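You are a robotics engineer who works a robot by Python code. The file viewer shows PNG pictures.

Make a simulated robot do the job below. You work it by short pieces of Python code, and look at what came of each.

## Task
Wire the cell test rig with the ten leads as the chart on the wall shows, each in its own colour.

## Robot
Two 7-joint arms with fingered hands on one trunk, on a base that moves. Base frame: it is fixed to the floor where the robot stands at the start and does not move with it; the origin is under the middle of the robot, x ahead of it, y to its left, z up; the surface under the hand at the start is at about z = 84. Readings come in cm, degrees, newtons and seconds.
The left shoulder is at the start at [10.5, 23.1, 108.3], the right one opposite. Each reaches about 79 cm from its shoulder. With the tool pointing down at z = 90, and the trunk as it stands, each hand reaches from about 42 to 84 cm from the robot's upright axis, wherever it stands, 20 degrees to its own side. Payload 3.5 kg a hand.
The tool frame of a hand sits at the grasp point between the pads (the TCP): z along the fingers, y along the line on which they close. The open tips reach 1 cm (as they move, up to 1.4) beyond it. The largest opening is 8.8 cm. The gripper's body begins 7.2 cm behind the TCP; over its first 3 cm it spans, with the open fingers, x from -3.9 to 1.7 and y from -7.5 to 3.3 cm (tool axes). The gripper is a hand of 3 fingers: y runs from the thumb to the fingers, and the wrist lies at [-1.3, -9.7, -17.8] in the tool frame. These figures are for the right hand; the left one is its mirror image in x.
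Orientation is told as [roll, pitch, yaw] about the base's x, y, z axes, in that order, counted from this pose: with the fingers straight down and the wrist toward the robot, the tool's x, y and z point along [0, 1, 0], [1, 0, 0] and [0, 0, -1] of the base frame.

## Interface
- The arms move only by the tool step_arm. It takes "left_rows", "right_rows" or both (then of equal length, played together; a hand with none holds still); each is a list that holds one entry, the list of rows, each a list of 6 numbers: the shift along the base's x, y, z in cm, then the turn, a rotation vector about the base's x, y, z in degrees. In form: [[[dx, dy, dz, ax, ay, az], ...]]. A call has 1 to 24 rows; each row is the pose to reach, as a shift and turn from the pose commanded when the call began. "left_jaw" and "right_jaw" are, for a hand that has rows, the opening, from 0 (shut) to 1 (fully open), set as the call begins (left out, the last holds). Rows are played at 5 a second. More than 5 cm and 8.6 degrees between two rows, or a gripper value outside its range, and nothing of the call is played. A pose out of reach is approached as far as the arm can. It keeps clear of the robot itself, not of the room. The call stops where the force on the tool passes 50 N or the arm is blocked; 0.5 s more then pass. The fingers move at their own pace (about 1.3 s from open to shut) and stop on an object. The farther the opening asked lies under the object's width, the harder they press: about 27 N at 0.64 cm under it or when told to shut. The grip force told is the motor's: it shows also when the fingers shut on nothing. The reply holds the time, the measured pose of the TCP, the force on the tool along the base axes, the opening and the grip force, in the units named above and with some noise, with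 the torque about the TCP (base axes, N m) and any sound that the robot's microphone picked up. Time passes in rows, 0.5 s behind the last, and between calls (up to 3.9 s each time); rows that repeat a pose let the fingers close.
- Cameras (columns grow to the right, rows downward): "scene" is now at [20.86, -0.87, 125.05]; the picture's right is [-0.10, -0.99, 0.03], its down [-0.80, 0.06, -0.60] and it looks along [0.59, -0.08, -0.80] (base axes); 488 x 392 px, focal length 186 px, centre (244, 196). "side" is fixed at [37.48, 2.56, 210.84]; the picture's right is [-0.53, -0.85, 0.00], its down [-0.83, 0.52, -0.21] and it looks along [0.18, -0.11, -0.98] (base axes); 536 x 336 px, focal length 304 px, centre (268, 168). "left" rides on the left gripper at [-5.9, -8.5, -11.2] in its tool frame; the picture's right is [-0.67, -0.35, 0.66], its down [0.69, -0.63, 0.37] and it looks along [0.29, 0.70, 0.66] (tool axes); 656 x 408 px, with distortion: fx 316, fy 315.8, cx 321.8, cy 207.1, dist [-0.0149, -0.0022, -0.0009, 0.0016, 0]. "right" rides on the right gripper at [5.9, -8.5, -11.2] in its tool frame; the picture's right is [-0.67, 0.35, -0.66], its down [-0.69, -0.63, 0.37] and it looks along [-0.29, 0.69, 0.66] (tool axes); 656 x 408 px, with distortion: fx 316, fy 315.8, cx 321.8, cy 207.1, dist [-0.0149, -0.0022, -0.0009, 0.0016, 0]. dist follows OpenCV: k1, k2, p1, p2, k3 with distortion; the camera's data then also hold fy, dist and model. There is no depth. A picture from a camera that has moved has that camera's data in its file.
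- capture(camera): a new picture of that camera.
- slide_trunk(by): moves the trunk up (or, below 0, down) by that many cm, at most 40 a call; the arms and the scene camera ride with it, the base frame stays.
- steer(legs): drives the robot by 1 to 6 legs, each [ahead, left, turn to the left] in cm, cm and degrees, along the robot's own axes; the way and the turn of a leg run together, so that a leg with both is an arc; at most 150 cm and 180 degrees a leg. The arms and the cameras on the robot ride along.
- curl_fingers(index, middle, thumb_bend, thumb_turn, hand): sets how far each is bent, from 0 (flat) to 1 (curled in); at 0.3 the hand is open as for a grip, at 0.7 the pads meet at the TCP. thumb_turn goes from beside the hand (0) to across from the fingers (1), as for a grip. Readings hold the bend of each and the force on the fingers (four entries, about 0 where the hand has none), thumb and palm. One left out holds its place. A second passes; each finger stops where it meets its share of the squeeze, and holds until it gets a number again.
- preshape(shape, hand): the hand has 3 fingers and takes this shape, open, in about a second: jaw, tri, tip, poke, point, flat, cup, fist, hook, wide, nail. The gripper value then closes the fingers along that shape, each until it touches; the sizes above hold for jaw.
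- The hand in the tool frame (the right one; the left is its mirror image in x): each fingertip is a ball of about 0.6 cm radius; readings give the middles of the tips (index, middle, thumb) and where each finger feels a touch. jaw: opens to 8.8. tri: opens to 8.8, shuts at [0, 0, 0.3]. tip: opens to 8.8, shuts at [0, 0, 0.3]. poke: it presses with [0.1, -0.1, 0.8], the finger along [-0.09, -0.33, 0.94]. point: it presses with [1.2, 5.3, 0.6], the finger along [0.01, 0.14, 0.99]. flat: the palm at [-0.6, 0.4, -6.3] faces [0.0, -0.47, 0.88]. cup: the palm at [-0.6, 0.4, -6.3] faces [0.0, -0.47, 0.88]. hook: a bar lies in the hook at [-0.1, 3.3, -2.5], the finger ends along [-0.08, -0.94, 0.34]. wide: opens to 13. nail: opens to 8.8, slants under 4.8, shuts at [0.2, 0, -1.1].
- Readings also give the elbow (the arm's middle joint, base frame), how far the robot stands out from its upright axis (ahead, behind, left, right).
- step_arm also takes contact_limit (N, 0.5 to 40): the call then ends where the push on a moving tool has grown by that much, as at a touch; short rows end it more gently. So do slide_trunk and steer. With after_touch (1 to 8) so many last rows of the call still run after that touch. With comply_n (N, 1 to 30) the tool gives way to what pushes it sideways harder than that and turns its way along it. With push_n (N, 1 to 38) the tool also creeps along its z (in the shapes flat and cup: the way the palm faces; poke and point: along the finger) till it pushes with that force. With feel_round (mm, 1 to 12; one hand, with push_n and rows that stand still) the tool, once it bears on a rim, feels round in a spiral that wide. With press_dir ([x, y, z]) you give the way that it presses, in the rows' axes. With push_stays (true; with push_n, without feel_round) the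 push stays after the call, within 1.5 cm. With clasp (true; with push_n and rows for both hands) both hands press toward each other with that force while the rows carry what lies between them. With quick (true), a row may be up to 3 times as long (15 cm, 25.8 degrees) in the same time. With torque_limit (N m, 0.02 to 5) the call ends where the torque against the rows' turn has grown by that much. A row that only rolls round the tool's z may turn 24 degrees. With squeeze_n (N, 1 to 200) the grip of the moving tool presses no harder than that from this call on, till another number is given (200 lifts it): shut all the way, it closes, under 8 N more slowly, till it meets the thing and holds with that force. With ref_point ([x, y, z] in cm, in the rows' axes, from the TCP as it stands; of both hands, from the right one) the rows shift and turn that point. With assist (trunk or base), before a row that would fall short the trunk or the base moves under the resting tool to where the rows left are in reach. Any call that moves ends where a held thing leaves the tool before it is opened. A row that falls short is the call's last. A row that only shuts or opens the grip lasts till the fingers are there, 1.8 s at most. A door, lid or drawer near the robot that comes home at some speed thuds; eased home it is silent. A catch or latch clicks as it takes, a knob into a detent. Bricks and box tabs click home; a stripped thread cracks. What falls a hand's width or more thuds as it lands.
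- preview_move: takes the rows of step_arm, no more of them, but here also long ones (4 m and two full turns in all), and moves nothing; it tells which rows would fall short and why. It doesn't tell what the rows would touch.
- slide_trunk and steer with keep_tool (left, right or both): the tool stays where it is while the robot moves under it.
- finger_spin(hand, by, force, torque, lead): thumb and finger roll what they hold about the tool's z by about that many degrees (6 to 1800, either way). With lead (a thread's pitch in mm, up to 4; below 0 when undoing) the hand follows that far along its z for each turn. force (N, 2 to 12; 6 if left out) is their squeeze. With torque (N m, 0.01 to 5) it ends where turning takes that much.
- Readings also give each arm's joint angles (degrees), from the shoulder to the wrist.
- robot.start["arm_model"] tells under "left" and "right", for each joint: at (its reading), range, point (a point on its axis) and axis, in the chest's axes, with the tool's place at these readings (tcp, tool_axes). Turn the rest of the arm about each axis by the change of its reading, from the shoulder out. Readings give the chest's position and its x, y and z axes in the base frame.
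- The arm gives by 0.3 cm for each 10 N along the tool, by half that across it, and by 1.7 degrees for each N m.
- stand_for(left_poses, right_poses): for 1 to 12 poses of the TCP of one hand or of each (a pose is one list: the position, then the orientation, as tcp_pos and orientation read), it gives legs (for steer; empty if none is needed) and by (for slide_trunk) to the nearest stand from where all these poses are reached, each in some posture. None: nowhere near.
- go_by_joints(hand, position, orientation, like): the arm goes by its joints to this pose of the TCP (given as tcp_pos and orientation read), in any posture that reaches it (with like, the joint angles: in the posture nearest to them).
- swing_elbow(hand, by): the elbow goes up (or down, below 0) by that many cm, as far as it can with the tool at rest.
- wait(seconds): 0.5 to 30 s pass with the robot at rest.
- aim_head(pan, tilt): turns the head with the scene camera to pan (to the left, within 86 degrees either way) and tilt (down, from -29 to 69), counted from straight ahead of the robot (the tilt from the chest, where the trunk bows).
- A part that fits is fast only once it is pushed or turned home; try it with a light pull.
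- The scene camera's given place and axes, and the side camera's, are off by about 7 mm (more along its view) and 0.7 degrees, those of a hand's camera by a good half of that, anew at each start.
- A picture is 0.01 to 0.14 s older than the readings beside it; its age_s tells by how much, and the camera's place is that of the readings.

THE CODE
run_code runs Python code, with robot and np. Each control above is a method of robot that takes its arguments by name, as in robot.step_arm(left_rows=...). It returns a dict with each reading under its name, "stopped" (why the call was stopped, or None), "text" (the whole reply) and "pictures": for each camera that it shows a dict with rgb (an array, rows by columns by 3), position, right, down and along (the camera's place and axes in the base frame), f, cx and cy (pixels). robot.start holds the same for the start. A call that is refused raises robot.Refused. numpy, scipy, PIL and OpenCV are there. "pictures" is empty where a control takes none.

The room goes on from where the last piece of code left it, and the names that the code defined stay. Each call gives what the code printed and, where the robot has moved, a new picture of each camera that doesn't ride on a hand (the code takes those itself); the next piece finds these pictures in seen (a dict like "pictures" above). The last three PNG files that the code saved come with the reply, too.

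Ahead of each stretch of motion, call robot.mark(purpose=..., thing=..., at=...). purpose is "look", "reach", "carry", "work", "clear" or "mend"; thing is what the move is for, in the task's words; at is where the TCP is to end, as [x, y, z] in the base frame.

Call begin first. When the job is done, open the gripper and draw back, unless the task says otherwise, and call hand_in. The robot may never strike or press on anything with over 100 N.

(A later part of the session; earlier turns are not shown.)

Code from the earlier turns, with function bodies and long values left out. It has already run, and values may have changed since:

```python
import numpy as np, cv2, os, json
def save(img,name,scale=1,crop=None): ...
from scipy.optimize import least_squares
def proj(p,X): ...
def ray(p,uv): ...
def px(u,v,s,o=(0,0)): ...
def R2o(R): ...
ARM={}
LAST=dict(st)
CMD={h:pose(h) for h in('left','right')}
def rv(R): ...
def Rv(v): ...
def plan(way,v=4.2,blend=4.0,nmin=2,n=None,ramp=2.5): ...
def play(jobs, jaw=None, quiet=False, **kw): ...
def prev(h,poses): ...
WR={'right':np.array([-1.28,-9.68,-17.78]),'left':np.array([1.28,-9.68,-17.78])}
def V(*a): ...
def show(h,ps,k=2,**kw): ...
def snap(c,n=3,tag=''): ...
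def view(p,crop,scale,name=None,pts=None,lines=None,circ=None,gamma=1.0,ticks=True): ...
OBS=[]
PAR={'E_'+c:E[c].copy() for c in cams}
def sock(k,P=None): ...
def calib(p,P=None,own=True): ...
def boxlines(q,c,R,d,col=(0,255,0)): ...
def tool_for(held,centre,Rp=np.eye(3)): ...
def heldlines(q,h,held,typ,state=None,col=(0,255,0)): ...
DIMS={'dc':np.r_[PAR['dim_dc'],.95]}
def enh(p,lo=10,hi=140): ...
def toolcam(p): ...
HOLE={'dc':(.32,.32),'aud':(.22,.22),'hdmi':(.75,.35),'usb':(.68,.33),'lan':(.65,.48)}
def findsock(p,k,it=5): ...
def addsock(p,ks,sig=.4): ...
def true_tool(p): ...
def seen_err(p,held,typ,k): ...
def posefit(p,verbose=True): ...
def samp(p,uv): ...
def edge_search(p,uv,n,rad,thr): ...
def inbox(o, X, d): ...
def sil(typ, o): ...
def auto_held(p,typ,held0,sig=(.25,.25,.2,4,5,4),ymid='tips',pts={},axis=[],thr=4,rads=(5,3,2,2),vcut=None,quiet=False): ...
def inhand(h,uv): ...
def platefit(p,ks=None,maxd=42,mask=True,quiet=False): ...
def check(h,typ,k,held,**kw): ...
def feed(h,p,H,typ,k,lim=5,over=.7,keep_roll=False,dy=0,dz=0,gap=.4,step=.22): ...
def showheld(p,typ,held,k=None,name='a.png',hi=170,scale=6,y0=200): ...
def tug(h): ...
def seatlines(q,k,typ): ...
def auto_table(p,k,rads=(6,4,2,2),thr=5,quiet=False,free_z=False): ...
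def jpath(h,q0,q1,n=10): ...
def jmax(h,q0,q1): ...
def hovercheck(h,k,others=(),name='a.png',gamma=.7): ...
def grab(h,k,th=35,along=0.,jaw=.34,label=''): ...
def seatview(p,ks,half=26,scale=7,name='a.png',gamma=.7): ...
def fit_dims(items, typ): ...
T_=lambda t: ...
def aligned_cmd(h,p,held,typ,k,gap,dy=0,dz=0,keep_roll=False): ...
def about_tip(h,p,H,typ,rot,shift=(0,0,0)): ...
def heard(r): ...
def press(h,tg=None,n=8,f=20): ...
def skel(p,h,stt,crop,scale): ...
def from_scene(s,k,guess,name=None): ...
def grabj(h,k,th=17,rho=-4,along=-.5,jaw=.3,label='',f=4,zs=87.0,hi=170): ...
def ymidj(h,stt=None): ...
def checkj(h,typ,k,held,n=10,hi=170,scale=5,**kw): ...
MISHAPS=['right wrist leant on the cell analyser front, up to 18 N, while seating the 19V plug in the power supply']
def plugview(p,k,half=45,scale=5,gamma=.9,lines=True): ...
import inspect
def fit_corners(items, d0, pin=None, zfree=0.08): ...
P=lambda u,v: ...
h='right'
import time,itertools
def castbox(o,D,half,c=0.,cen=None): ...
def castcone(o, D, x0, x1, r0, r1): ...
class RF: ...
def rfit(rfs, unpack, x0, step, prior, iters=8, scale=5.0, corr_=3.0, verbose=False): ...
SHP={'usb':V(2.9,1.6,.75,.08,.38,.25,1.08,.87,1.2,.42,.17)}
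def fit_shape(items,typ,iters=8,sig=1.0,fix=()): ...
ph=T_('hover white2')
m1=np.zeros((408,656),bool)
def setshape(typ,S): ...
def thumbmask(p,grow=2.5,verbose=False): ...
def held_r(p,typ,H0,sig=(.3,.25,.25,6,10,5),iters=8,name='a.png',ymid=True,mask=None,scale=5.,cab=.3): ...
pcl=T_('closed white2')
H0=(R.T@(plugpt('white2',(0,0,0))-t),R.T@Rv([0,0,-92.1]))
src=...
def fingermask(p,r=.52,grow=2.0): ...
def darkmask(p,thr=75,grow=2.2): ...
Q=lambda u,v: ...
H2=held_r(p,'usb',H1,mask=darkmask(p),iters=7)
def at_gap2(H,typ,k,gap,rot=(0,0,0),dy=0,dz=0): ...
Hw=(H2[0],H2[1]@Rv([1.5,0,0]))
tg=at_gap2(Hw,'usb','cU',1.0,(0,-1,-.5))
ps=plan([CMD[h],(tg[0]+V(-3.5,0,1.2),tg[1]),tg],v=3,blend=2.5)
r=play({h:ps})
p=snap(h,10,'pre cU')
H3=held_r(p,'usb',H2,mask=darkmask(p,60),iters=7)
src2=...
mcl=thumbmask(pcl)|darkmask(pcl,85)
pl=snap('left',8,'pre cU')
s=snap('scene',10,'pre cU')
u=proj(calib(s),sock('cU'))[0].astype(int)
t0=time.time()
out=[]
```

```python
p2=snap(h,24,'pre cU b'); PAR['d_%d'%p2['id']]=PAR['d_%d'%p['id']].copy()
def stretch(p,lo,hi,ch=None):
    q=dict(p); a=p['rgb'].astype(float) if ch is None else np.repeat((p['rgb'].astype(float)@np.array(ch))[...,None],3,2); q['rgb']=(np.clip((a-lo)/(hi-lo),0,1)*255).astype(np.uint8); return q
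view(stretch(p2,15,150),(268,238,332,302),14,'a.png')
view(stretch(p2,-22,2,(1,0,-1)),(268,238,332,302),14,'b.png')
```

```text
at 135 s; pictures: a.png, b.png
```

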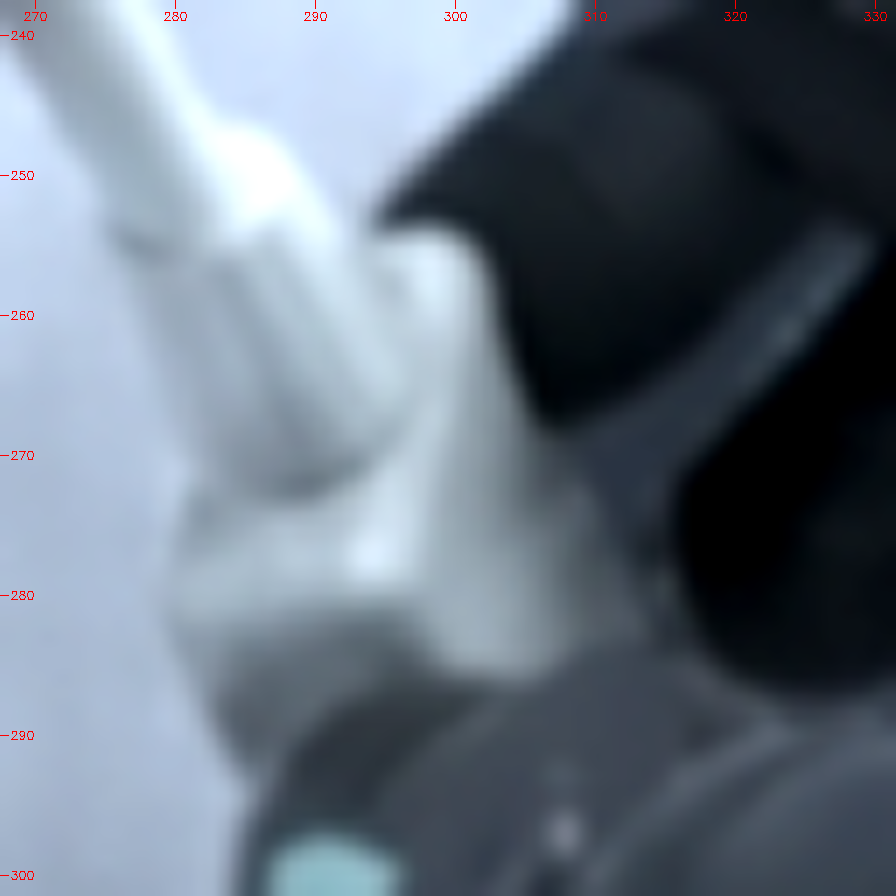

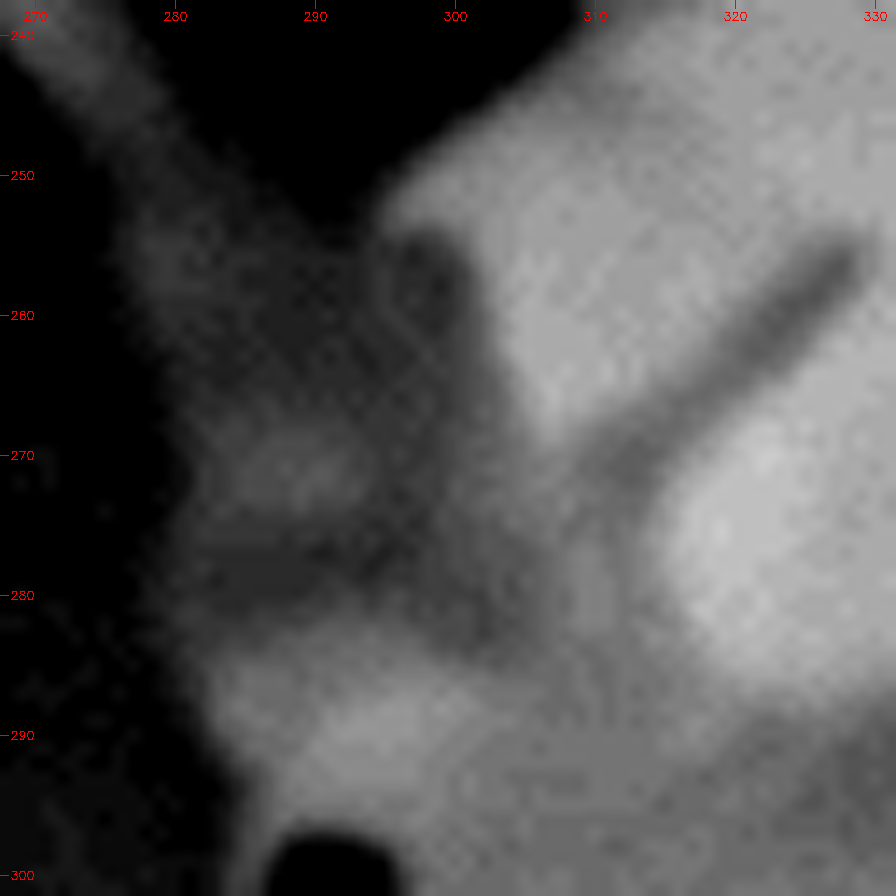

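```python
def raybox(o,d,half):
    t=np.linspace(-3,3,601)+(-o@d); X=o+t[:,None]*d; return np.linalg.norm(np.maximum(np.abs(X)-half,0),axis=1).min()
def held_m(p,typ,H0,body=[],cone=[],base=[],end=[],sig=(.3,.3,.3,10,10,8),rr=.2,pen=True,q=None,quiet=False):
    h=p['cam']; q=q or toolcam(p); S=SHP[typ]; tp=np.array(p['state'][h+'_fingertips']); rays={k:(ray(q,np.array(v)) if len(v) else []) for k,v in dict(body=body,cone=cone,base=base,end=end).items()}
    mk=lambda x:(H0[0]+H0[1]@x[:3],H0[1]@Rv(x[3:]))
    def res(x):
        c,R=mk(x); o=R.T@(q['position']-c); r=[]
        for k,Ds in rays.items():
            for d in Ds:
                d=R.T@d/np.linalg.norm(d)
                if k=='body': r.append((raybox(o,d,S[:3]/2-rr)-rr)/.022)
                elif k=='cone':
                    t=np.linspace(-2,2,401)+(V(-S[0]/2-.5,0,0)-o)@d; X=o+t[:,None]*d; r.append((np.hypot(X[:,1],X[:,2])-(S[4]+(S[5]-S[4])*(-S[0]/2-X[:,0])/S[6])).min()/.022)
                else:
                    xe=-S[0]/2-(S[6] if k=='end' else 0); X=o+(xe-o[0])/d[0]*d; r.append((np.hypot(X[1],X[2])-S[5 if k=='end' else 4])/.04)
        if pen:
            T=(tp-c)@R; dd=np.linalg.norm(np.maximum(np.abs(T)-S[:3]/2,0),axis=1); r+=[(dd[0]-dd[2]-.03)/.12]
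        return np.r_[r,x/np.array(sig)]
    s=least_squares(res,np.zeros(6),diff_step=None,x_scale=[.1,.1,.1,3,3,3],jac='3-point',loss='soft_l1',f_scale=1.5); C=np.linalg.inv(s.jac.T@s.jac); c,R=mk(s.x)
    L=S[0]/2+S[7]; G=np.zeros((2,6)); G[0,1]=G[1,2]=1; G[0,5]=np.radians(L); G[1,4]=-np.radians(L); Ct=G@C@G.T
    if not quiet: print('change',s.x,'+-',np.sqrt(np.diag(C)),'tip sd',np.sqrt(np.diag(Ct)),'corr %.2f'%(Ct[0,1]/np.sqrt(Ct[0,0]*Ct[1,1])),'\n res',s.fun.round(1),'\n tips',((tp-c)@R).round(2).tolist())
    return c,R
Q=lambda L:[px(u,v,14,(268,238)) for u,v in L]
H4=held_m(p2,'usb',H3,body=Q([(400,224),(440,222),(478,250),(560,437),(600,510),(640,590),(195,490),(172,550),(165,605),(185,670),(215,730),(245,780)]),
  cone=Q([(125,290),(160,380),(188,460),(310,175),(345,230),(385,295)]),base=Q([(240,492),(300,497),(360,470),(400,425),(412,370)]),end=Q([(105,225),(150,260),(200,262),(290,160),(240,122)]))
print('vs table',rv(H0[1].T@H4[1]),'err',seen_err(p2,H4,'usb','cU'))
```

```text
change [-0.25  0.19 -0.11  4.75  8.11 11.31] +- [0.07 0.09 0.05 1.44 0.9  1.12] tip sd [0.11 0.07] corr -0.86 
 res [-0.3  0.2  0.3 -0.5  0.2  0.6 -1.  -0.3 -1.   0.2  0.9  0.9  1.4  0.9  0.8  1.9  1.2  0.3 -0.4 -0.3 -0.4 -0.7 -0.9  0.6  0.3  0.8  1.   0.2  1.2 -0.8  0.6
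 -0.4  0.5  0.8  1.4] 
 tips [[-0.67, 1.15, 0.27], [0.52, 0.94, 1.01], [-0.44, -0.98, 0.33]]
vs table [-6.4  13.96  6.66] err (array([-1.21,  0.45, -0.94]), array([ 0.57, 11.66,  8.72]))
at 135 s; pictures: none, as the robot has not moved
```

```python
s=snap('scene',40,'pre cU b'); qs=calib(s); t,R=true_tool(p)
print(addsock(s,['cA','cL','monV','mon12','spk','p12']))
OBS[:]=[o for o in OBS if o[0]!=s['id']]
def wl(q,H,typ,t,R,col):
    c=t+R@H[0]; Rp=R@H[1]; d=DIMS[typ]; uv=proj(q,[c-Rp[:,0]*(d[0]/2+1.03),c+Rp[:,0]*(d[0]/2+d[3])]); return boxlines(q,c,Rp,d[:3],col)+[(uv[0],uv[1],(255,255,0))]
cr=(192,186,218,212); st_=stretch(s,20,170); tp=proj(qs,np.array(LAST['right_fingertips'])@R.T+t)
save(np.hstack([view(st_,cr,18,lines=wl(qs,H3,'usb',t,R,(0,255,0)),pts=tp),view(st_,cr,18),view(st_,cr,18,lines=wl(qs,H4,'usb',t,R,(255,0,0)),pts=tp)]),'a.png')
```

```text
cA [0.04 0.  ] ; cL [-0.07  0.12] REJ; monV [0.09 0.02] ; mon12 [-1.97  2.18] REJ; spk [0.04 0.04] ; p12 [0.04 0.03] ; 
[array([175.02, 191.69]), array([206.7 , 159.45]), array([169. , 158.5]), array([261.63, 194.55])]
at 135 s; pictures: a.png
```

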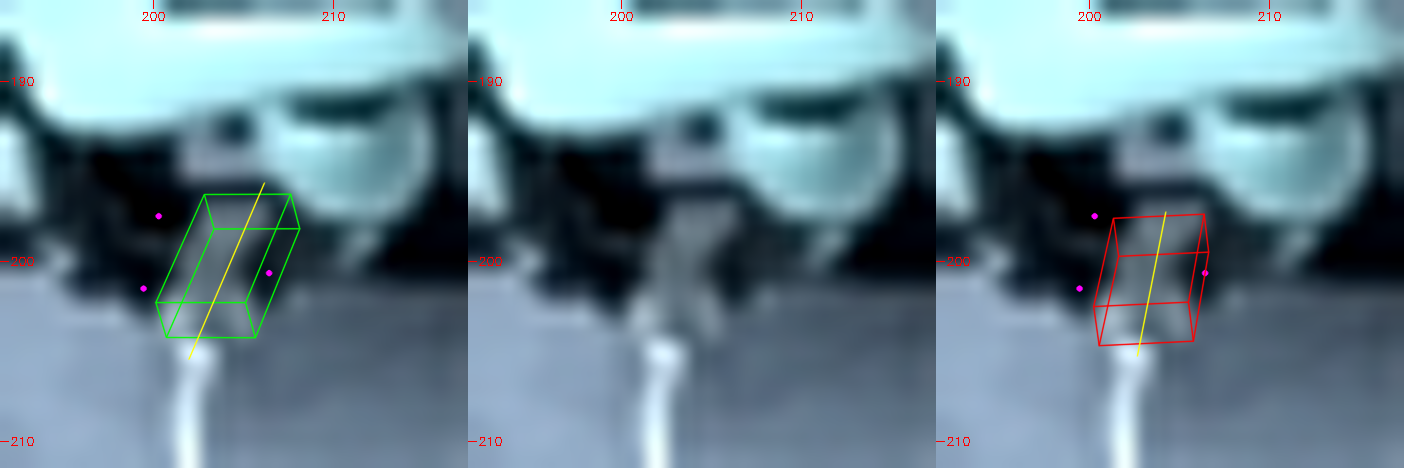

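```python
src=inspect.getsource(held_m).replace("q=None,quiet=False):","q=None,quiet=False,extra=None):").replace("        return np.r_[r,x/np.array(sig)]","        if extra: r+=list(extra(c,R))\n        return np.r_[r,x/np.array(sig)]")
exec(src)
platefit(s,maxd=75,mask=False,quiet=True); print(PAR['d_%d'%s['id']]); qs=calib(s)
print([ (k,findsock(s,k)[1].round(2)) for k in ['cA','monV','spk','p12']])
def scene_pts(s,ph_,pts,sg=.3):
    qs=calib(s); t,R_=true_tool(ph_)
    return lambda c,R:np.concatenate([(proj(qs,t+R_@(c+R@V(*l)))[0]-uv)/sg for l,uv in pts])
Qs=lambda u,v:px(u-468,v,18,(192,186))
ex=scene_pts(s,p,[((1.45,.75,.35),Qs(655,200)),((1.45,-.75,.35),Qs(740,198)),((-2.53,0,0),Qs(665,352)),((-1.45,.75,.3),Qs(628,305))])
MP=dict(body=Q([(400,224),(440,222),(478,250),(560,437),(600,510),(640,590),(195,490),(172,550),(165,605),(185,670),(215,730),(245,780)]),
  cone=Q([(125,290),(160,380),(188,460),(310,175),(345,230),(385,295)]),base=Q([(240,492),(300,497),(360,470),(400,425),(412,370)]),end=Q([(105,225),(150,260),(200,262),(290,160),(240,122)]))
H5=held_m(p2,'usb',H3,extra=ex,**MP)
print('vs table',rv(H0[1].T@H5[1]),'err',seen_err(p2,H5,'usb','cU'))
```

```text
[ 0.02 -0.03  0.03 -0.05  0.02  0.05]
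[('cA', array([ 0.  , -0.01, -0.01])), ('monV', array([ 0.  ,  0.04, -0.  ])), ('spk', array([ 0.  , -0.02,  0.03])), ('p12', array([ 0.  ,  0.  , -0.01]))]
change [-0.25  0.11 -0.06  4.38  6.9   9.61] +- [0.06 0.07 0.04 1.36 0.88 1.04] tip sd [0.08 0.06] corr -0.82 
 res [ 0.6  0.8  0.4 -0.7 -0.   0.2 -0.6  0.  -0.9  0.2  0.8  0.8  1.3  0.8  0.9  1.8  1.2  0.3 -0.5 -0.3 -0.4 -0.8 -1.   0.5  0.9  1.7  1.3 -0.1  2.1 -0.8  3.1
 -0.8  2.9  0.2  0.7  0.   0.5 -0.8  0.4 -0.2  0.4  0.7  1.2] 
 tips [[-0.67, 1.2, 0.24], [0.54, 1.03, 0.96], [-0.38, -0.92, 0.28]]
vs table [-6.89 12.6   5.11] err (array([-1.2 ,  0.31, -0.83]), array([ 0.13, 10.39,  7.08]))
at 135 s; pictures: none, as the robot has not moved
```

```python
def held_m(p,typ,H0,body=[],cone=[],base=[],end=[],sig=(.3,.3,.3,10,10,8),rr=.2,q=None,quiet=False,extra=None,pen=True):
    h=p['cam']; q=q or toolcam(p); S=SHP[typ]; tp=np.array(p['state'][h+'_fingertips']); rays={k:(ray(q,np.array(v)) if len(v) else []) for k,v in dict(body=body,cone=cone,base=base,end=end).items()}
    mk=lambda x:(H0[0]+H0[1]@x[:3],H0[1]@Rv(x[3:6]))
    def res(x):
        c,R=mk(x); o=R.T@(q['position']-c); r=[]
        for k,Ds in rays.items():
            for d in Ds:
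                d=R.T@d/np.linalg.norm(d)
                if k=='body': r.append((raybox(o,d,S[:3]/2-rr)-rr-x[6])/.025)
                elif k=='cone':
                    t=np.linspace(-2,2,401)+(V(-S[0]/2-.5,0,0)-o)@d; X=o+t[:,None]*d; r.append(((np.hypot(X[:,1],X[:,2])-(S[4]+(S[5]-S[4])*(-S[0]/2-X[:,0])/S[6])).min()-x[7])/.025)
                else:
                    xe=-S[0]/2-(S[6]+x[8] if k=='end' else 0); X=o+(xe-o[0])/d[0]*d; r.append((np.hypot(X[1],X[2])-S[5 if k=='end' else 4]-x[7])/.06)
        if pen:
            T=(tp-c)@R; dd=np.linalg.norm(np.maximum(np.abs(T)-S[:3]/2,0),axis=1); r+=[(dd[0]-dd[2]-.03)/.12]
        if extra: r+=list(extra(c,R))
        return np.r_[r,x/np.r_[sig,.025,.03,.08]]
    s=least_squares(res,np.zeros(9),x_scale=[.1,.1,.1,3,3,3,.03,.03,.1],jac='3-point',loss='soft_l1',f_scale=2); C=np.linalg.inv(s.jac.T@s.jac)[:6,:6]; c,R=mk(s.x)
    L=S[0]/2+S[7]; G=np.zeros((2,6)); G[0,1]=G[1,2]=1; G[0,5]=np.radians(L); G[1,4]=-np.radians(L); Ct=G@C@G.T
    if not quiet: print('change',s.x,'+-',np.sqrt(np.diag(C)),'tip sd',np.sqrt(np.diag(Ct)),'corr %.2f'%(Ct[0,1]/np.sqrt(Ct[0,0]*Ct[1,1])),'\n res',s.fun.round(1),'\n tips',((tp-c)@R).round(2).tolist())
    return c,R
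H5=held_m(p2,'usb',H3,extra=ex,**MP)
print('vs table',rv(H0[1].T@H5[1]),'err',seen_err(p2,H5,'usb','cU'))
save(np.hstack([view(st_,cr,18,lines=wl(qs,H5,'usb',t,R,(0,255,0)),pts=tp),view(stretch(s,35,110),cr,18)]),'a.png')
view(stretch(p2,15,150),(268,238,332,302),14,'b.png',lines=heldlines(calib(p,own=False),h,H5,'usb',p['state']))
```

```text
change [-0.15  0.12 -0.07  0.58  4.46  6.33  0.03  0.02 -0.08] +- [0.06 0.06 0.04 2.72 1.08 1.4 ] tip sd [0.09 0.07] corr -0.82 
 res [ 0.5  0.9  0.5 -0.7 -0.2 -0.1 -0.8 -0.  -0.6  0.2  0.7  0.7  0.4  0.1  0.2  0.7  0.2 -0.5 -0.5 -0.2 -0.2 -0.6 -1.   0.2  0.   0.7  0.4  0.2  1.2  0.1  2.2
 -0.2  1.6 -1.1  1.  -0.7  0.7 -0.5  0.4 -0.2  0.1  0.4  0.8  1.2  0.7 -1. ] 
 tips [[-0.83, 1.14, 0.34], [0.42, 0.99, 1.0], [-0.42, -0.96, 0.23]]
vs table [-10.92   9.97   2.26] err (array([-1.07,  0.18, -0.75]), array([-3.82,  7.91,  4.01]))
at 135 s; pictures: a.png, b.png
```

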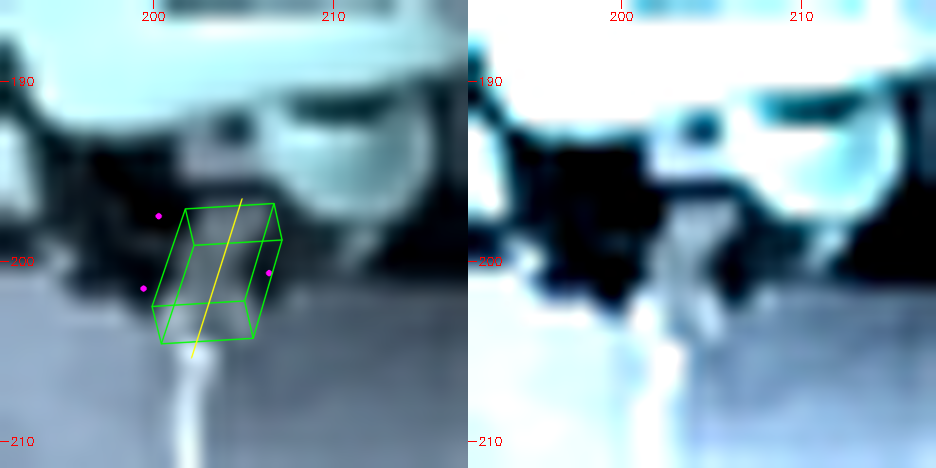

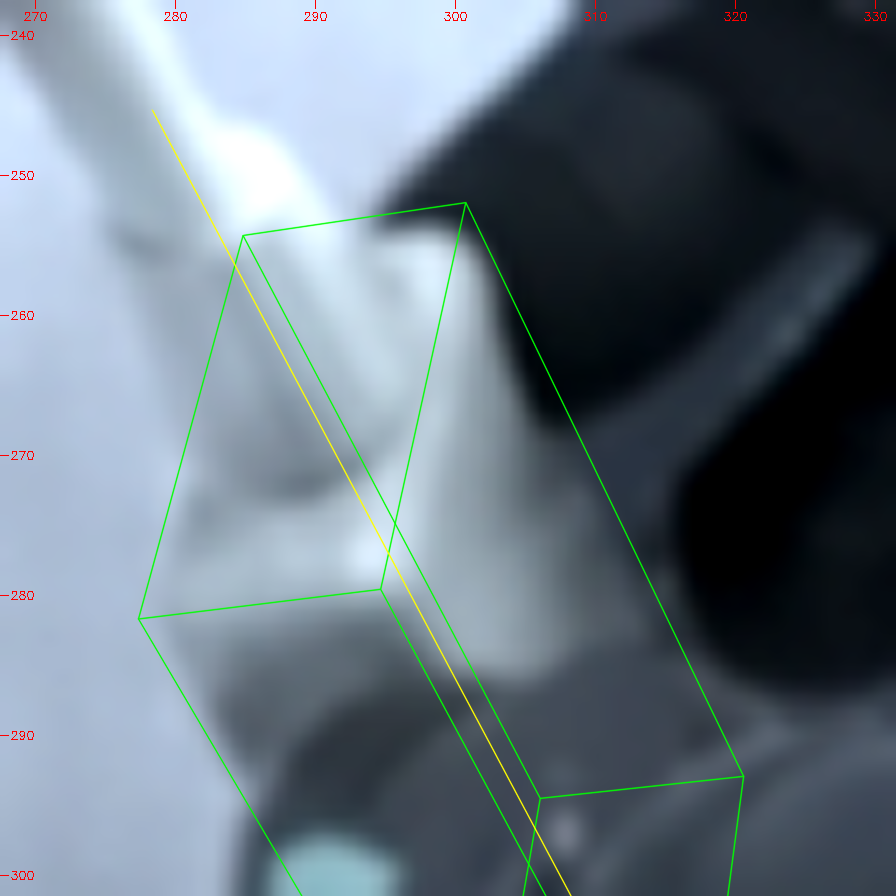

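```python
def Hmix(A,B,w): return A[0]*(1-w)+B[0]*w,A[1]@Rv(rv(A[1].T@B[1])*w)
Hw=Hmix(H5,out[1],.35); print(seen_err(p2,Hw,'usb','cU'))
a=aligned_cmd(h,p2,Hw,'usb','cU',.3); print(a[0],R2o(a[1]),a[0]+a[1]@WR[h])
ps=plan([CMD[h],a],v=1.5,ramp=1); prev(h,ps+[(a[0]+V(1.5,0,0),a[1])])
r=play({h:ps}); print(r.get('right_touch'))
def twoview(h,H,typ,k,lo=15,hi=150,slo=25,shi=140,n=16):
    p=snap(h,n,'near '+k); platefit(p); s=snap('scene',30,'near '+k); platefit(s,maxd=75,mask=False,quiet=True); qs=calib(s); t,R=true_tool(p)
    u=proj(qs,t+R@H[0])[0].round().astype(int); cr=(u[0]-12,u[1]-14,u[0]+14,u[1]+12); st_=stretch(s,slo,shi); hw,hh=HOLE[typ]
    hl=proj(qs,[sock(k)+V(0,a_*hw,b_*hh) for a_,b_ in((1,1),(1,-1),(-1,-1),(-1,1))]); hl=[(hl[i],hl[(i+1)%4],(255,0,0)) for i in range(4)]
    save(np.hstack([view(st_,cr,20,lines=wl(qs,H,typ,t,R,(0,255,0))+hl),view(st_,cr,20)]),'a.png')
    x0=268 if h=='right' else 312; c2=(x0,234,x0+68,302)
    save(np.hstack([view(stretch(p,lo,hi),c2,11,lines=heldlines(calib(p,own=False),h,H,typ,p['state'])),view(stretch(p,lo,hi),c2,11)]),'b.png')
    print('crop',cr,c2,'err',seen_err(p,H,typ,k)); return p,s
p,s=twoview(h,Hw,'usb','cU')
```

```text
(array([-1.01,  0.16, -0.69]), array([-3.93,  6.63,  3.57]))
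[62.94 31.86 89.01] [-25.46 -15.38  90.18] [ 56.49  18.1  102.45]
every row is in reach
right fingertips at the last pose, as now bent (base frame): [[64.2, 32.9, 88.3], [65.5, 32.7, 89.1], [64.6, 30.7, 88.2]]
right tcp [62.99, 31.91, 88.68] [-25.4, -15.3, 90.1] F [0.0, -0.1, 0.0] M [-0.02, 0.0, 0.05] w 0.72 g 26.9 ff [17.7, 6.2, 0.0, 0.1, 23.9, 0.0]
   q [98.0, 20.8, -74.9, 63.7, 100.2, -32.9, -27.8] elbow [40.73, -6.03, 104.76] tips [[0.57, 0.87, 0.36], [-0.89, 0.81, 0.32], [0.0, -1.19, 0.16]]
   stopped: None | clock: 136.2 | right joints allow a turn about the tool's z of: [0.0, -40.0]
[[0.49, 0.62, 0.32], [-0.66, 0.7, 0.86], [0.0, -0.94, 0.24]]
true-reading [-0.01 -0.13  0.1 ] rot [-0.01  0.01  0.06] {'spk': (7, 0.03), 'cA': (10, 0.03), 'cU': (7, 0.18), 'c19': (4, 1.13)}
crop (np.int64(192), np.int64(183), np.int64(218), np.int64(209)) (268, 234, 336, 302) err (array([-0.35,  0.02,  0.  ]), array([0.18, 0.05, 0.1 ]))
at 136 s; pictures: scene, side, a.png, b.png
```

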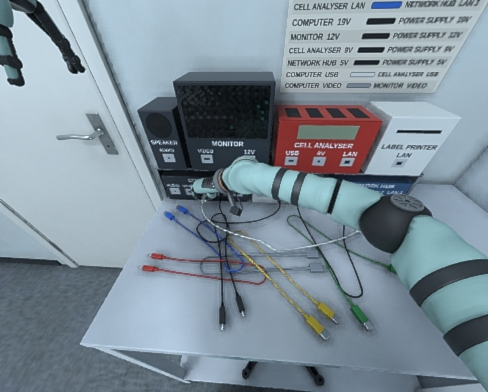

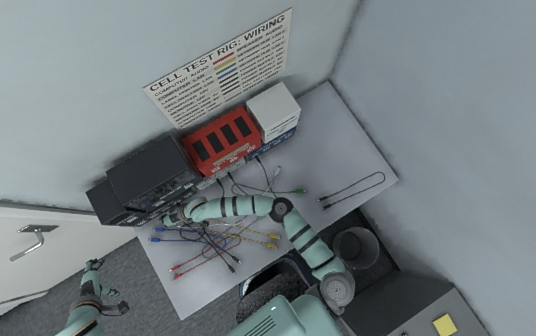

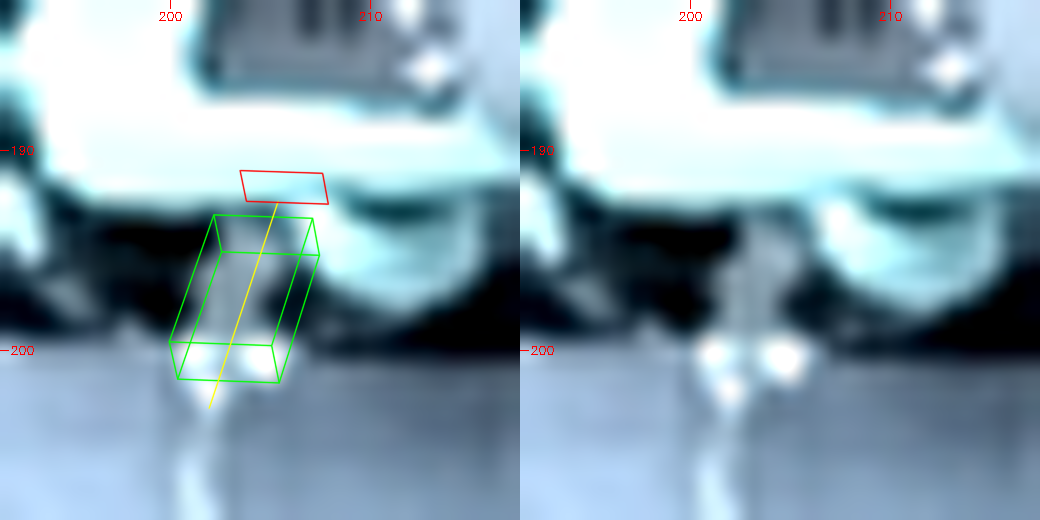

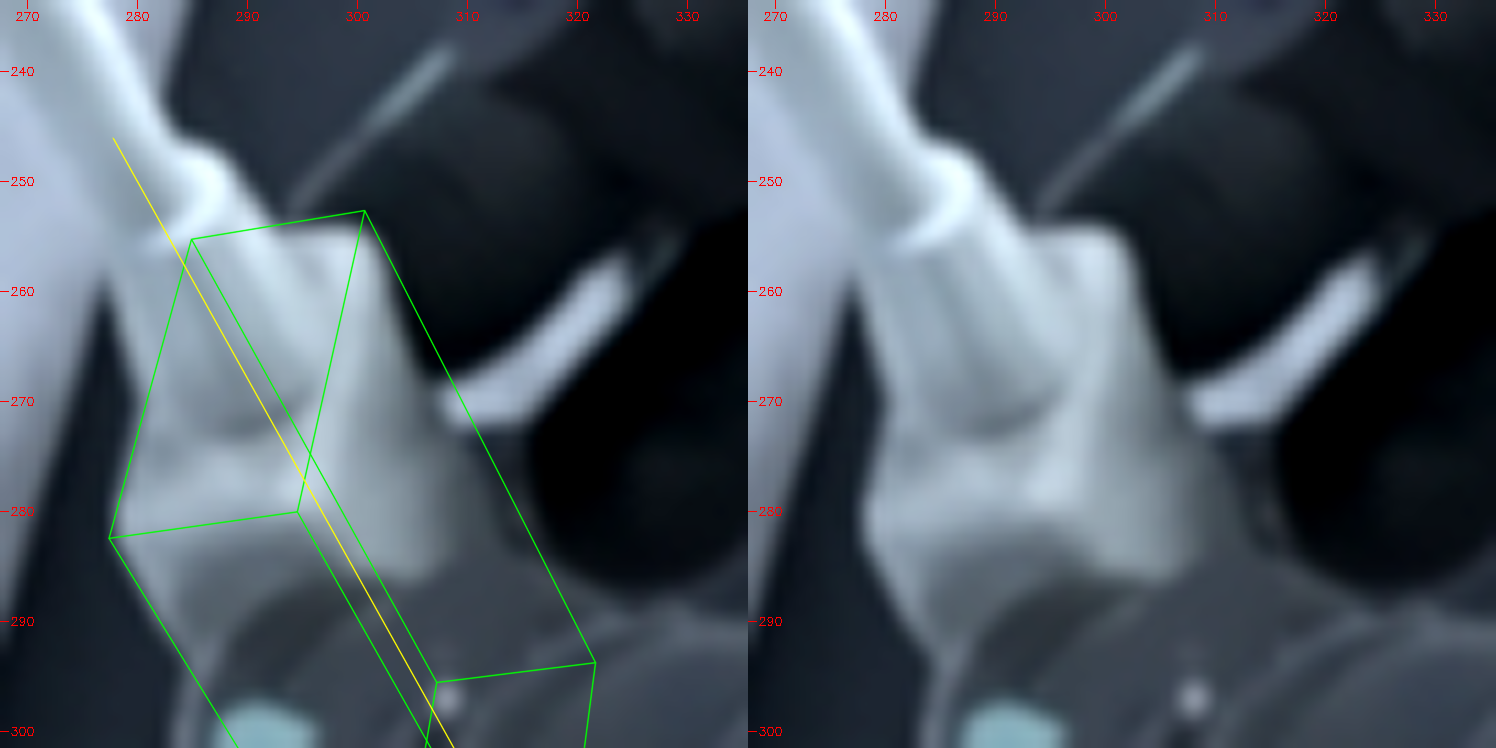

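```python
RF.__init__.__defaults__=(None,4,9,.85,.45)
fm=fingermask(p,.5,1.5)
Hx=held_r(p,'usb',Hw,mask=fm,iters=9,sig=(.15,.12,.12,6,3,3)); print('err',seen_err(p,Hx,'usb','cU'))
```

```text
thumb shift [3 1] 0.94
held change [-0.25  0.   -0.07  4.05  7.59  6.73] +- [0.02 0.02 0.01 0.61 0.45 0.62] tip sd [0.04 0.03] rms 6.3
  tips in plug [[-0.53, 1.23, 0.26], [0.64, 0.91, 1.06], [-0.35, -0.9, 0.32]] touch [[-0.51, 0.97, 0.28], [0.75, 0.9, 0.48], [-0.28, -0.65, 0.3]]
err (array([-0.64,  0.31, -0.36]), array([4.22, 7.64, 6.85]))
at 136 s; pictures: a.png
```

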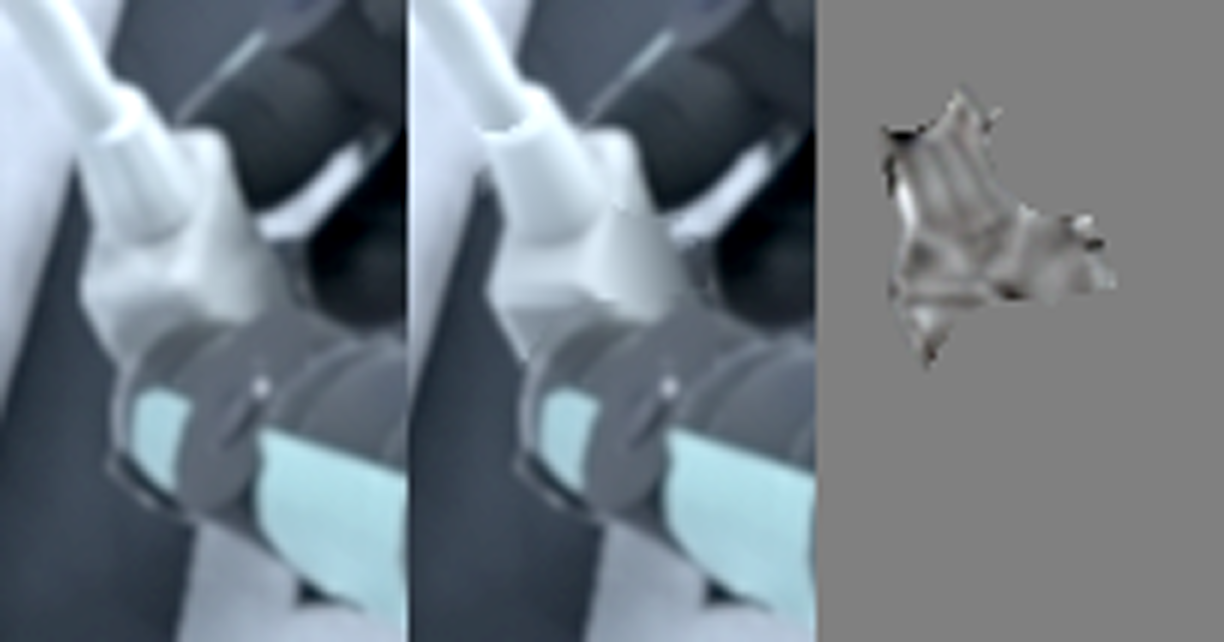

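```python
robot.mark(purpose='work',thing='white USB plug into COMPUTER USB',at=[64.3,31.9,88.7])
c=CMD[h]; x0_=LAST['right_tcp_pos'][0]
ps=[(c[0]+V(x,-.05*min(1,x/.2),.05*min(1,x/.2)),c[1]) for x in np.arange(.2,1.45,.2)]
r=play({h:ps},contact_limit=4); print('went',LAST['right_tcp_pos'][0]-x0_,r.get('right_touch'))
p,s=twoview(h,Hw,'usb','cU')
```

```text
right tcp [63.49, 31.89, 88.98] [-25.4, -15.4, 90.1] F [-2.4, -0.7, 0.1] M [0.0, 0.01, -0.02] w 0.6 g 27.3 ff [21.0, 1.8, 0.1, 0.1, 22.0, 0.1]
   q [97.7, 20.2, -73.9, 62.2, 101.6, -33.8, -29.8] elbow [40.9, -5.72, 104.6] tips [[0.57, 0.87, 0.36], [-0.97, -0.06, -0.19], [-0.18, -1.19, 0.12]]
   stopped: stopped in row 4 (right hand): the force on the tool changed by as much as was asked; the commanded pose now lies on the row's line, as far along as the tool got | clock: 137.5 | right joints allow a turn about the tool's z of: [0.0, -30.0] | stopped in row 4 (right hand): the force on the tool changed by as much as was asked; the commanded pose now lies on the row's line, as far along as the tool got
went 0.5 [[0.66, 0.7, 0.32], [-0.48, -0.41, 0.4], [-0.06, -0.82, 0.24]]
true-reading [-0.1  -0.19 -0.08] rot [ 0.01 -0.04  0.08] {'spk': (8, 0.05), 'cA': (13, 0.07), 'cU': (7, 0.17), 'c19': (6, 1.14)}
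crop (np.int64(192), np.int64(182), np.int64(218), np.int64(208)) (268, 234, 336, 302) err (array([ 0.06, -0.05,  0.12]), array([0.26, 0.11, 0.12]))
at 137 s; pictures: scene, side, a.png, b.png
```

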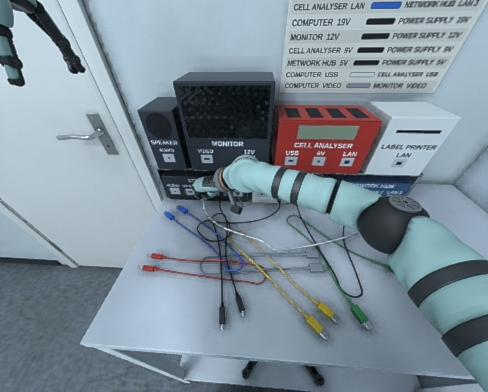

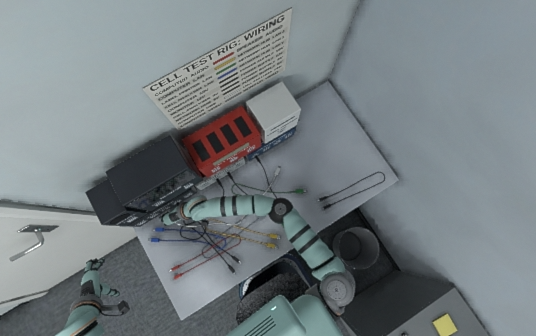

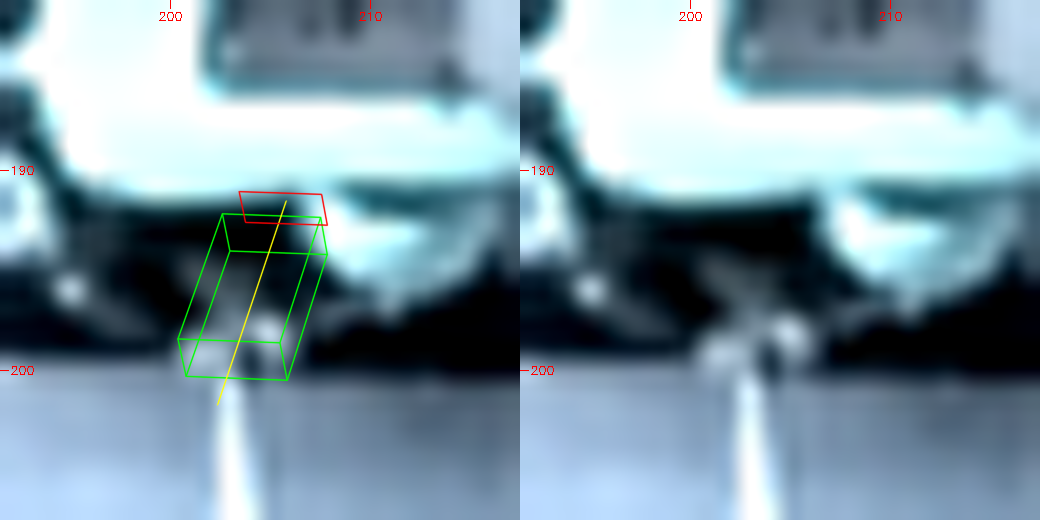

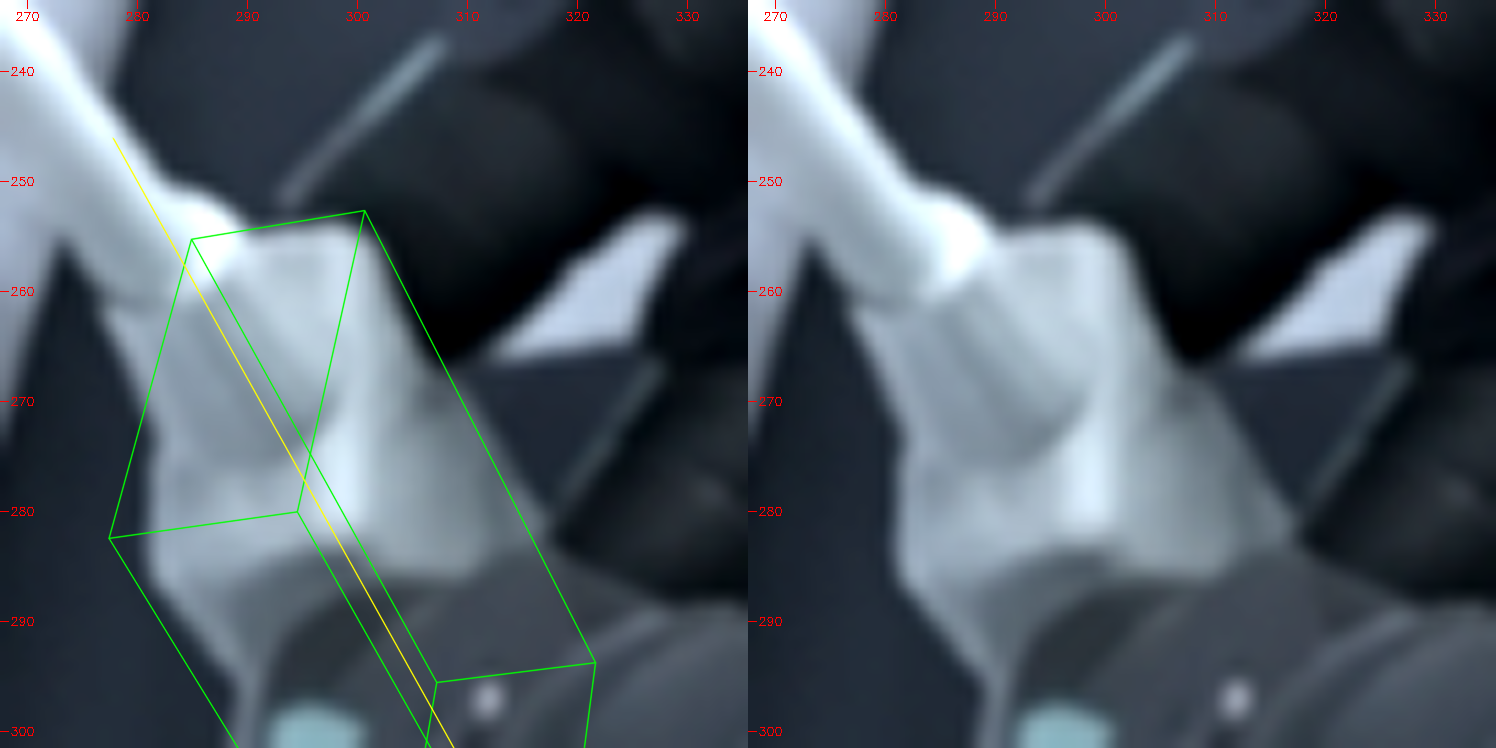

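```python
# in which tone space is an edge symmetric?
pe=T_('hover white2'); qe=calib(pe); c_=sock('h2'); pw,ph_=PAR['plate']/2
ts=np.arange(-5,5.01,.25); prof=[]
for yy in np.linspace(-.6,.6,13):
    A=proj(qe,[c_+V(0,yy*pw,-ph_),c_+V(0,yy*pw+.1,-ph_)]); tt=(A[1]-A[0])/np.linalg.norm(A[1]-A[0]); prof.append(samp(pe,A[0]+ts[:,None]*V(-tt[1],tt[0]))[:,0])
prof=np.mean(prof,0); print(prof.round(0).tolist())
for gm in(1,1.5,2.2):
    y=(prof/255)**gm; d=np.abs(np.gradient(y)); d=np.where(d>.08*d.max(),d,0); m=(d*ts).sum()/d.sum(); sd_=np.sqrt((d*(ts-m)**2).sum()/d.sum()); print(gm,'mean %.2f sd %.2f skew %.2f'%(m,sd_,(d*(ts-m)**3).sum()/d.sum()/sd_**3))
Q=lambda L:[px(u-748,v,11,(268,234)) for u,v in L]; Qs=lambda u,v:px(u-520,v,20,(192,182))
MP=dict(body=Q([(1030,226),(1070,220),(1110,232),(1205,380),(1245,435),(1290,510),(903,460),(898,520),(897,575),(925,612),(970,668)]),cone=Q([(860,330),(885,380),(902,430),(1000,235),(1040,290)]),base=Q([(940,462),(1000,466),(1050,440),(1085,400)]),end=Q([(848,310),(900,315),(950,290),(990,240),(960,200),(915,188)]))
H6=held_m(p,'usb',(Hw[0],Hw[1]@Rv([-8,0,12])),sig=(.4,.4,.4,12,12,12),**MP); print('err',seen_err(p,H6,'usb','cU'))
H7=held_m(p,'usb',H6,sig=(.4,.4,.4,12,12,12),extra=scene_pts(s,p,[((-1.45,.65,.1),Qs(718,352)),((-1.45,-.65,.1),Qs(790,335)),((-2.53,0,0),Qs(750,378))],.5),**MP); print('err',seen_err(p,H7,'usb','cU'))
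view(stretch(p,15,150),(268,234,348,334),9,'b.png',lines=heldlines(calib(p,own=False),h,H7,'usb',p['state']))
```

```text
[43.0, 43.0, 43.0, 43.0, 43.0, 43.0, 43.0, 43.0, 43.0, 43.0, 43.0, 44.0, 45.0, 47.0, 50.0, 54.0, 60.0, 67.0, 74.0, 83.0, 91.0, 98.0, 105.0, 110.0, 114.0, 117.0, 119.0, 121.0, 121.0, 122.0, 122.0, 122.0, 122.0, 122.0, 122.0, 122.0, 122.0, 122.0, 122.0, 122.0, 122.0]
1 mean -0.26 sd 0.88 skew 0.03
1.5 mean -0.12 sd 0.85 skew -0.01
2.2 mean 0.05 sd 0.85 skew -0.07
change [-0.07  0.2   0.03 10.76  2.69  1.15  0.01  0.01 -0.04] +- [0.11 0.07 0.04 3.09 1.39 2.18] tip sd [0.14 0.08] corr -0.91 
 res [-0.3  0.2 -0.3 -0.4  0.5  0.3  0.5 -0.4  0.   0.1  0.2 -0.2 -0.3  0.6  0.8 -0.9 -0.3 -0.4 -0.4 -0.   0.4 -0.   0.1  1.1  0.2  0.2  0.2 -0.2  0.5  0.1  0.9
  0.2  0.1  0.5  0.5 -0.5] 
 tips [[-0.56, 1.13, 0.26], [0.24, -0.26, 1.26], [-0.47, -1.08, 0.36]]
err (array([-0.12,  0.65, -0.02]), array([ 2.71,  3.96, 13.03]))
change [ 0.08  0.04 -0.04  0.38  0.03 -0.1   0.02  0.02 -0.03] +- [0.09 0.06 0.05 3.07 1.46 1.93] tip sd [0.13 0.1 ] corr -0.93 
 res [-0.1  0.3 -0.3 -0.4  0.5  0.3  0.5 -0.5  0.   0.1  0.2 -0.  -0.2  0.7  0.7 -0.9 -0.3 -0.4 -0.4 -0.1  0.5 -0.   0.   1.1  0.1  0.2 -0.5 -0.4  0.1  1.   1.2
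  0.7  2.   0.2  0.1 -0.1  0.   0.  -0.   0.7  0.5 -0.4] 
 tips [[-0.64, 1.08, 0.29], [0.16, -0.29, 1.29], [-0.55, -1.12, 0.4]]
err (array([-0.05,  0.71, -0.06]), array([ 3.08,  4.03, 12.91]))
at 137 s; pictures: b.png
```

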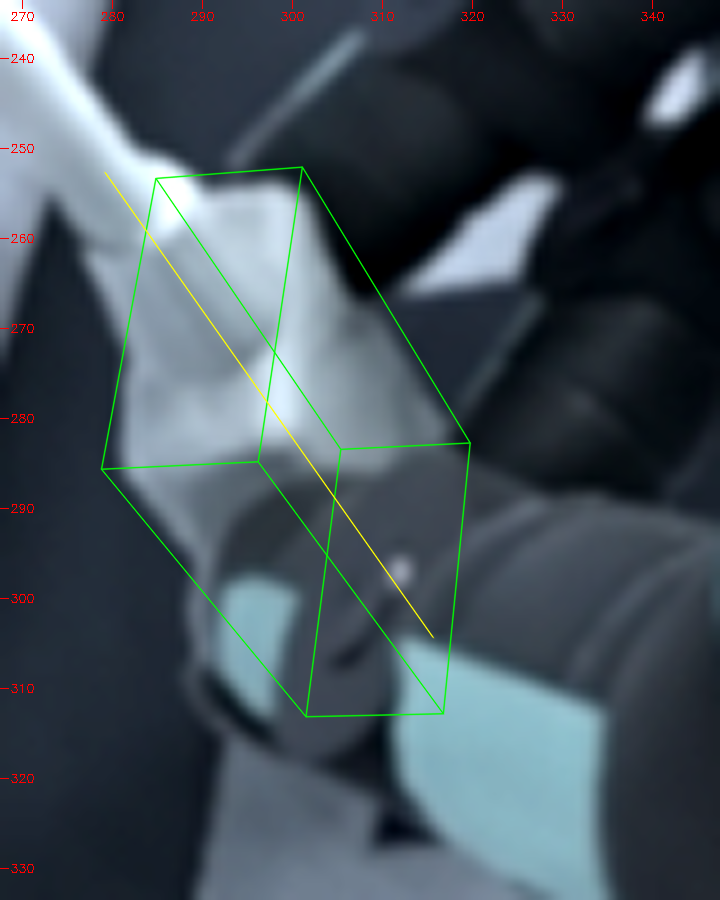

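```python
Hw=(H7[0],H7[1]@Rv([0,0,1.]))
a=aligned_cmd(h,p,Hw,'usb','cU',.35,dy=.05); print(CMD[h][0],a[0],R2o(a[1]),a[0]+a[1]@WR[h])
ps=plan([CMD[h],(CMD[h][0]+V(-.4,0,0),CMD[h][1]),a],v=2,ramp=1,blend=.3); show(h,ps,1); prev(h,ps+[(a[0]+V(1.5,0,0),a[1])]); print(ARM[h]['rng'])
```

```text
[63.49 31.89 88.98] [63.07 31.92 88.86] [-29.85 -12.75  77.26] [ 52.66  20.96 102.39]
[63.1 31.9 89. ] [ 94.  18. -68.  62.  94. -38. -26.] 0.0 el [ 40.  -6. 103.] wr [ 56.  18. 102.]
[63.1 31.9 88.9] [ 94.  18. -67.  64.  85. -39. -17.] 0.0 el [ 40.  -6. 103.] wr [ 55.  19. 102.]
[63.1 31.9 88.9] [ 93.  18. -66.  66.  77. -41.  -9.] 0.0 el [ 40.  -5. 102.] wr [ 55.  19. 102.]
[63.1 31.9 88.9] [ 93.  17. -66.  67.  70. -43.  -1.] 0.0 el [ 40.  -5. 102.] wr [ 54.  20. 102.]
[63.1 31.9 88.9] [ 92.  17. -65.  69.  64. -46.   6.] 0.0 el [ 40.  -5. 102.] wr [ 53.  21. 102.]
[63.1 31.9 88.9] [ 92.  16. -64.  69.  61. -48.   9.] 0.0 el [ 40.  -5. 101.] wr [ 53.  21. 102.]
6 rows; max step 0.4 3.08 3.08
every row is in reach
right fingertips at the last pose, as now bent (base frame): [[64.4, 32.9, 88.2], [65.1, 31.4, 89.2], [64.5, 30.7, 88.4]]
[[ -66.  170.]
 [ -23.  147.]
 [-147.  147.]
 [   2.  144.]
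 [-164.  164.]
 [-164.  164.]
 [-172.  172.]]
at 137 s; pictures: scene, side
```

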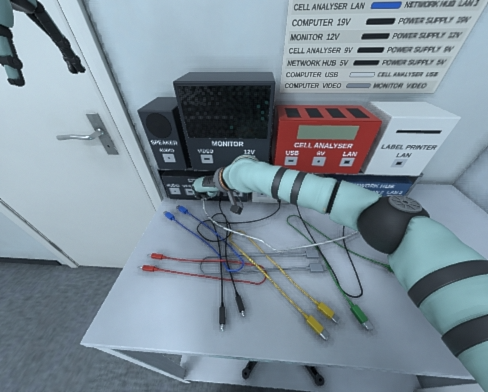

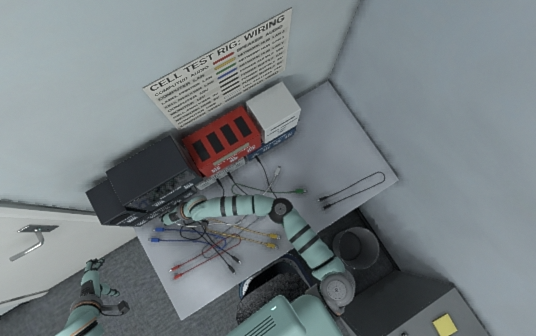

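```python
MISHAPS.append('white plug turned in the pinch at the first try at COMPUTER USB (middle finger slipped off it); re-squared')
robot.mark(purpose='mend',thing='square the white plug to COMPUTER USB',at=a[0].round(1).tolist())
r=play({h:ps}); print(r.get('right_touch'))
p,s=twoview(h,Hw,'usb','cU')
```

```text
right tcp [62.97, 31.76, 88.56] [-29.6, -12.7, 77.4] F [-0.7, 1.5, -0.7] M [0.0, -0.02, -0.01] w 0.57 g 26.8 ff [22.5, 0.1, 0.0, 0.0, 22.7, 0.0]
   q [103.2, 20.6, -83.5, 71.4, 63.4, -36.1, 21.3] elbow [40.83, -5.04, 107.29] tips [[0.57, 0.87, 0.36], [-0.97, -0.06, -0.19], [-0.18, -1.19, 0.12]]
   stopped: None | clock: 139.7 | right joints allow a turn about the tool's z of: [100.0, 0.0]
[[0.54, 0.73, 0.27], None, [-0.11, -0.8, 0.16]]
true-reading [-0.01 -0.05  0.12] rot [-0.02  0.01  0.01] {'spk': (14, 0.13), 'mon12': (1, 0.95), 'cA': (20, 0.4), 'cV': (3, 0.99), 'cU': (5, 0.78), 'c19': (7, 0.24)}
crop (np.int64(192), np.int64(184), np.int64(218), np.int64(210)) (268, 234, 336, 302) err (array([-0.37,  0.04, -0.1 ]), array([-0.02,  0.16,  0.19]))
at 140 s; pictures: scene, side, a.png, b.png
```

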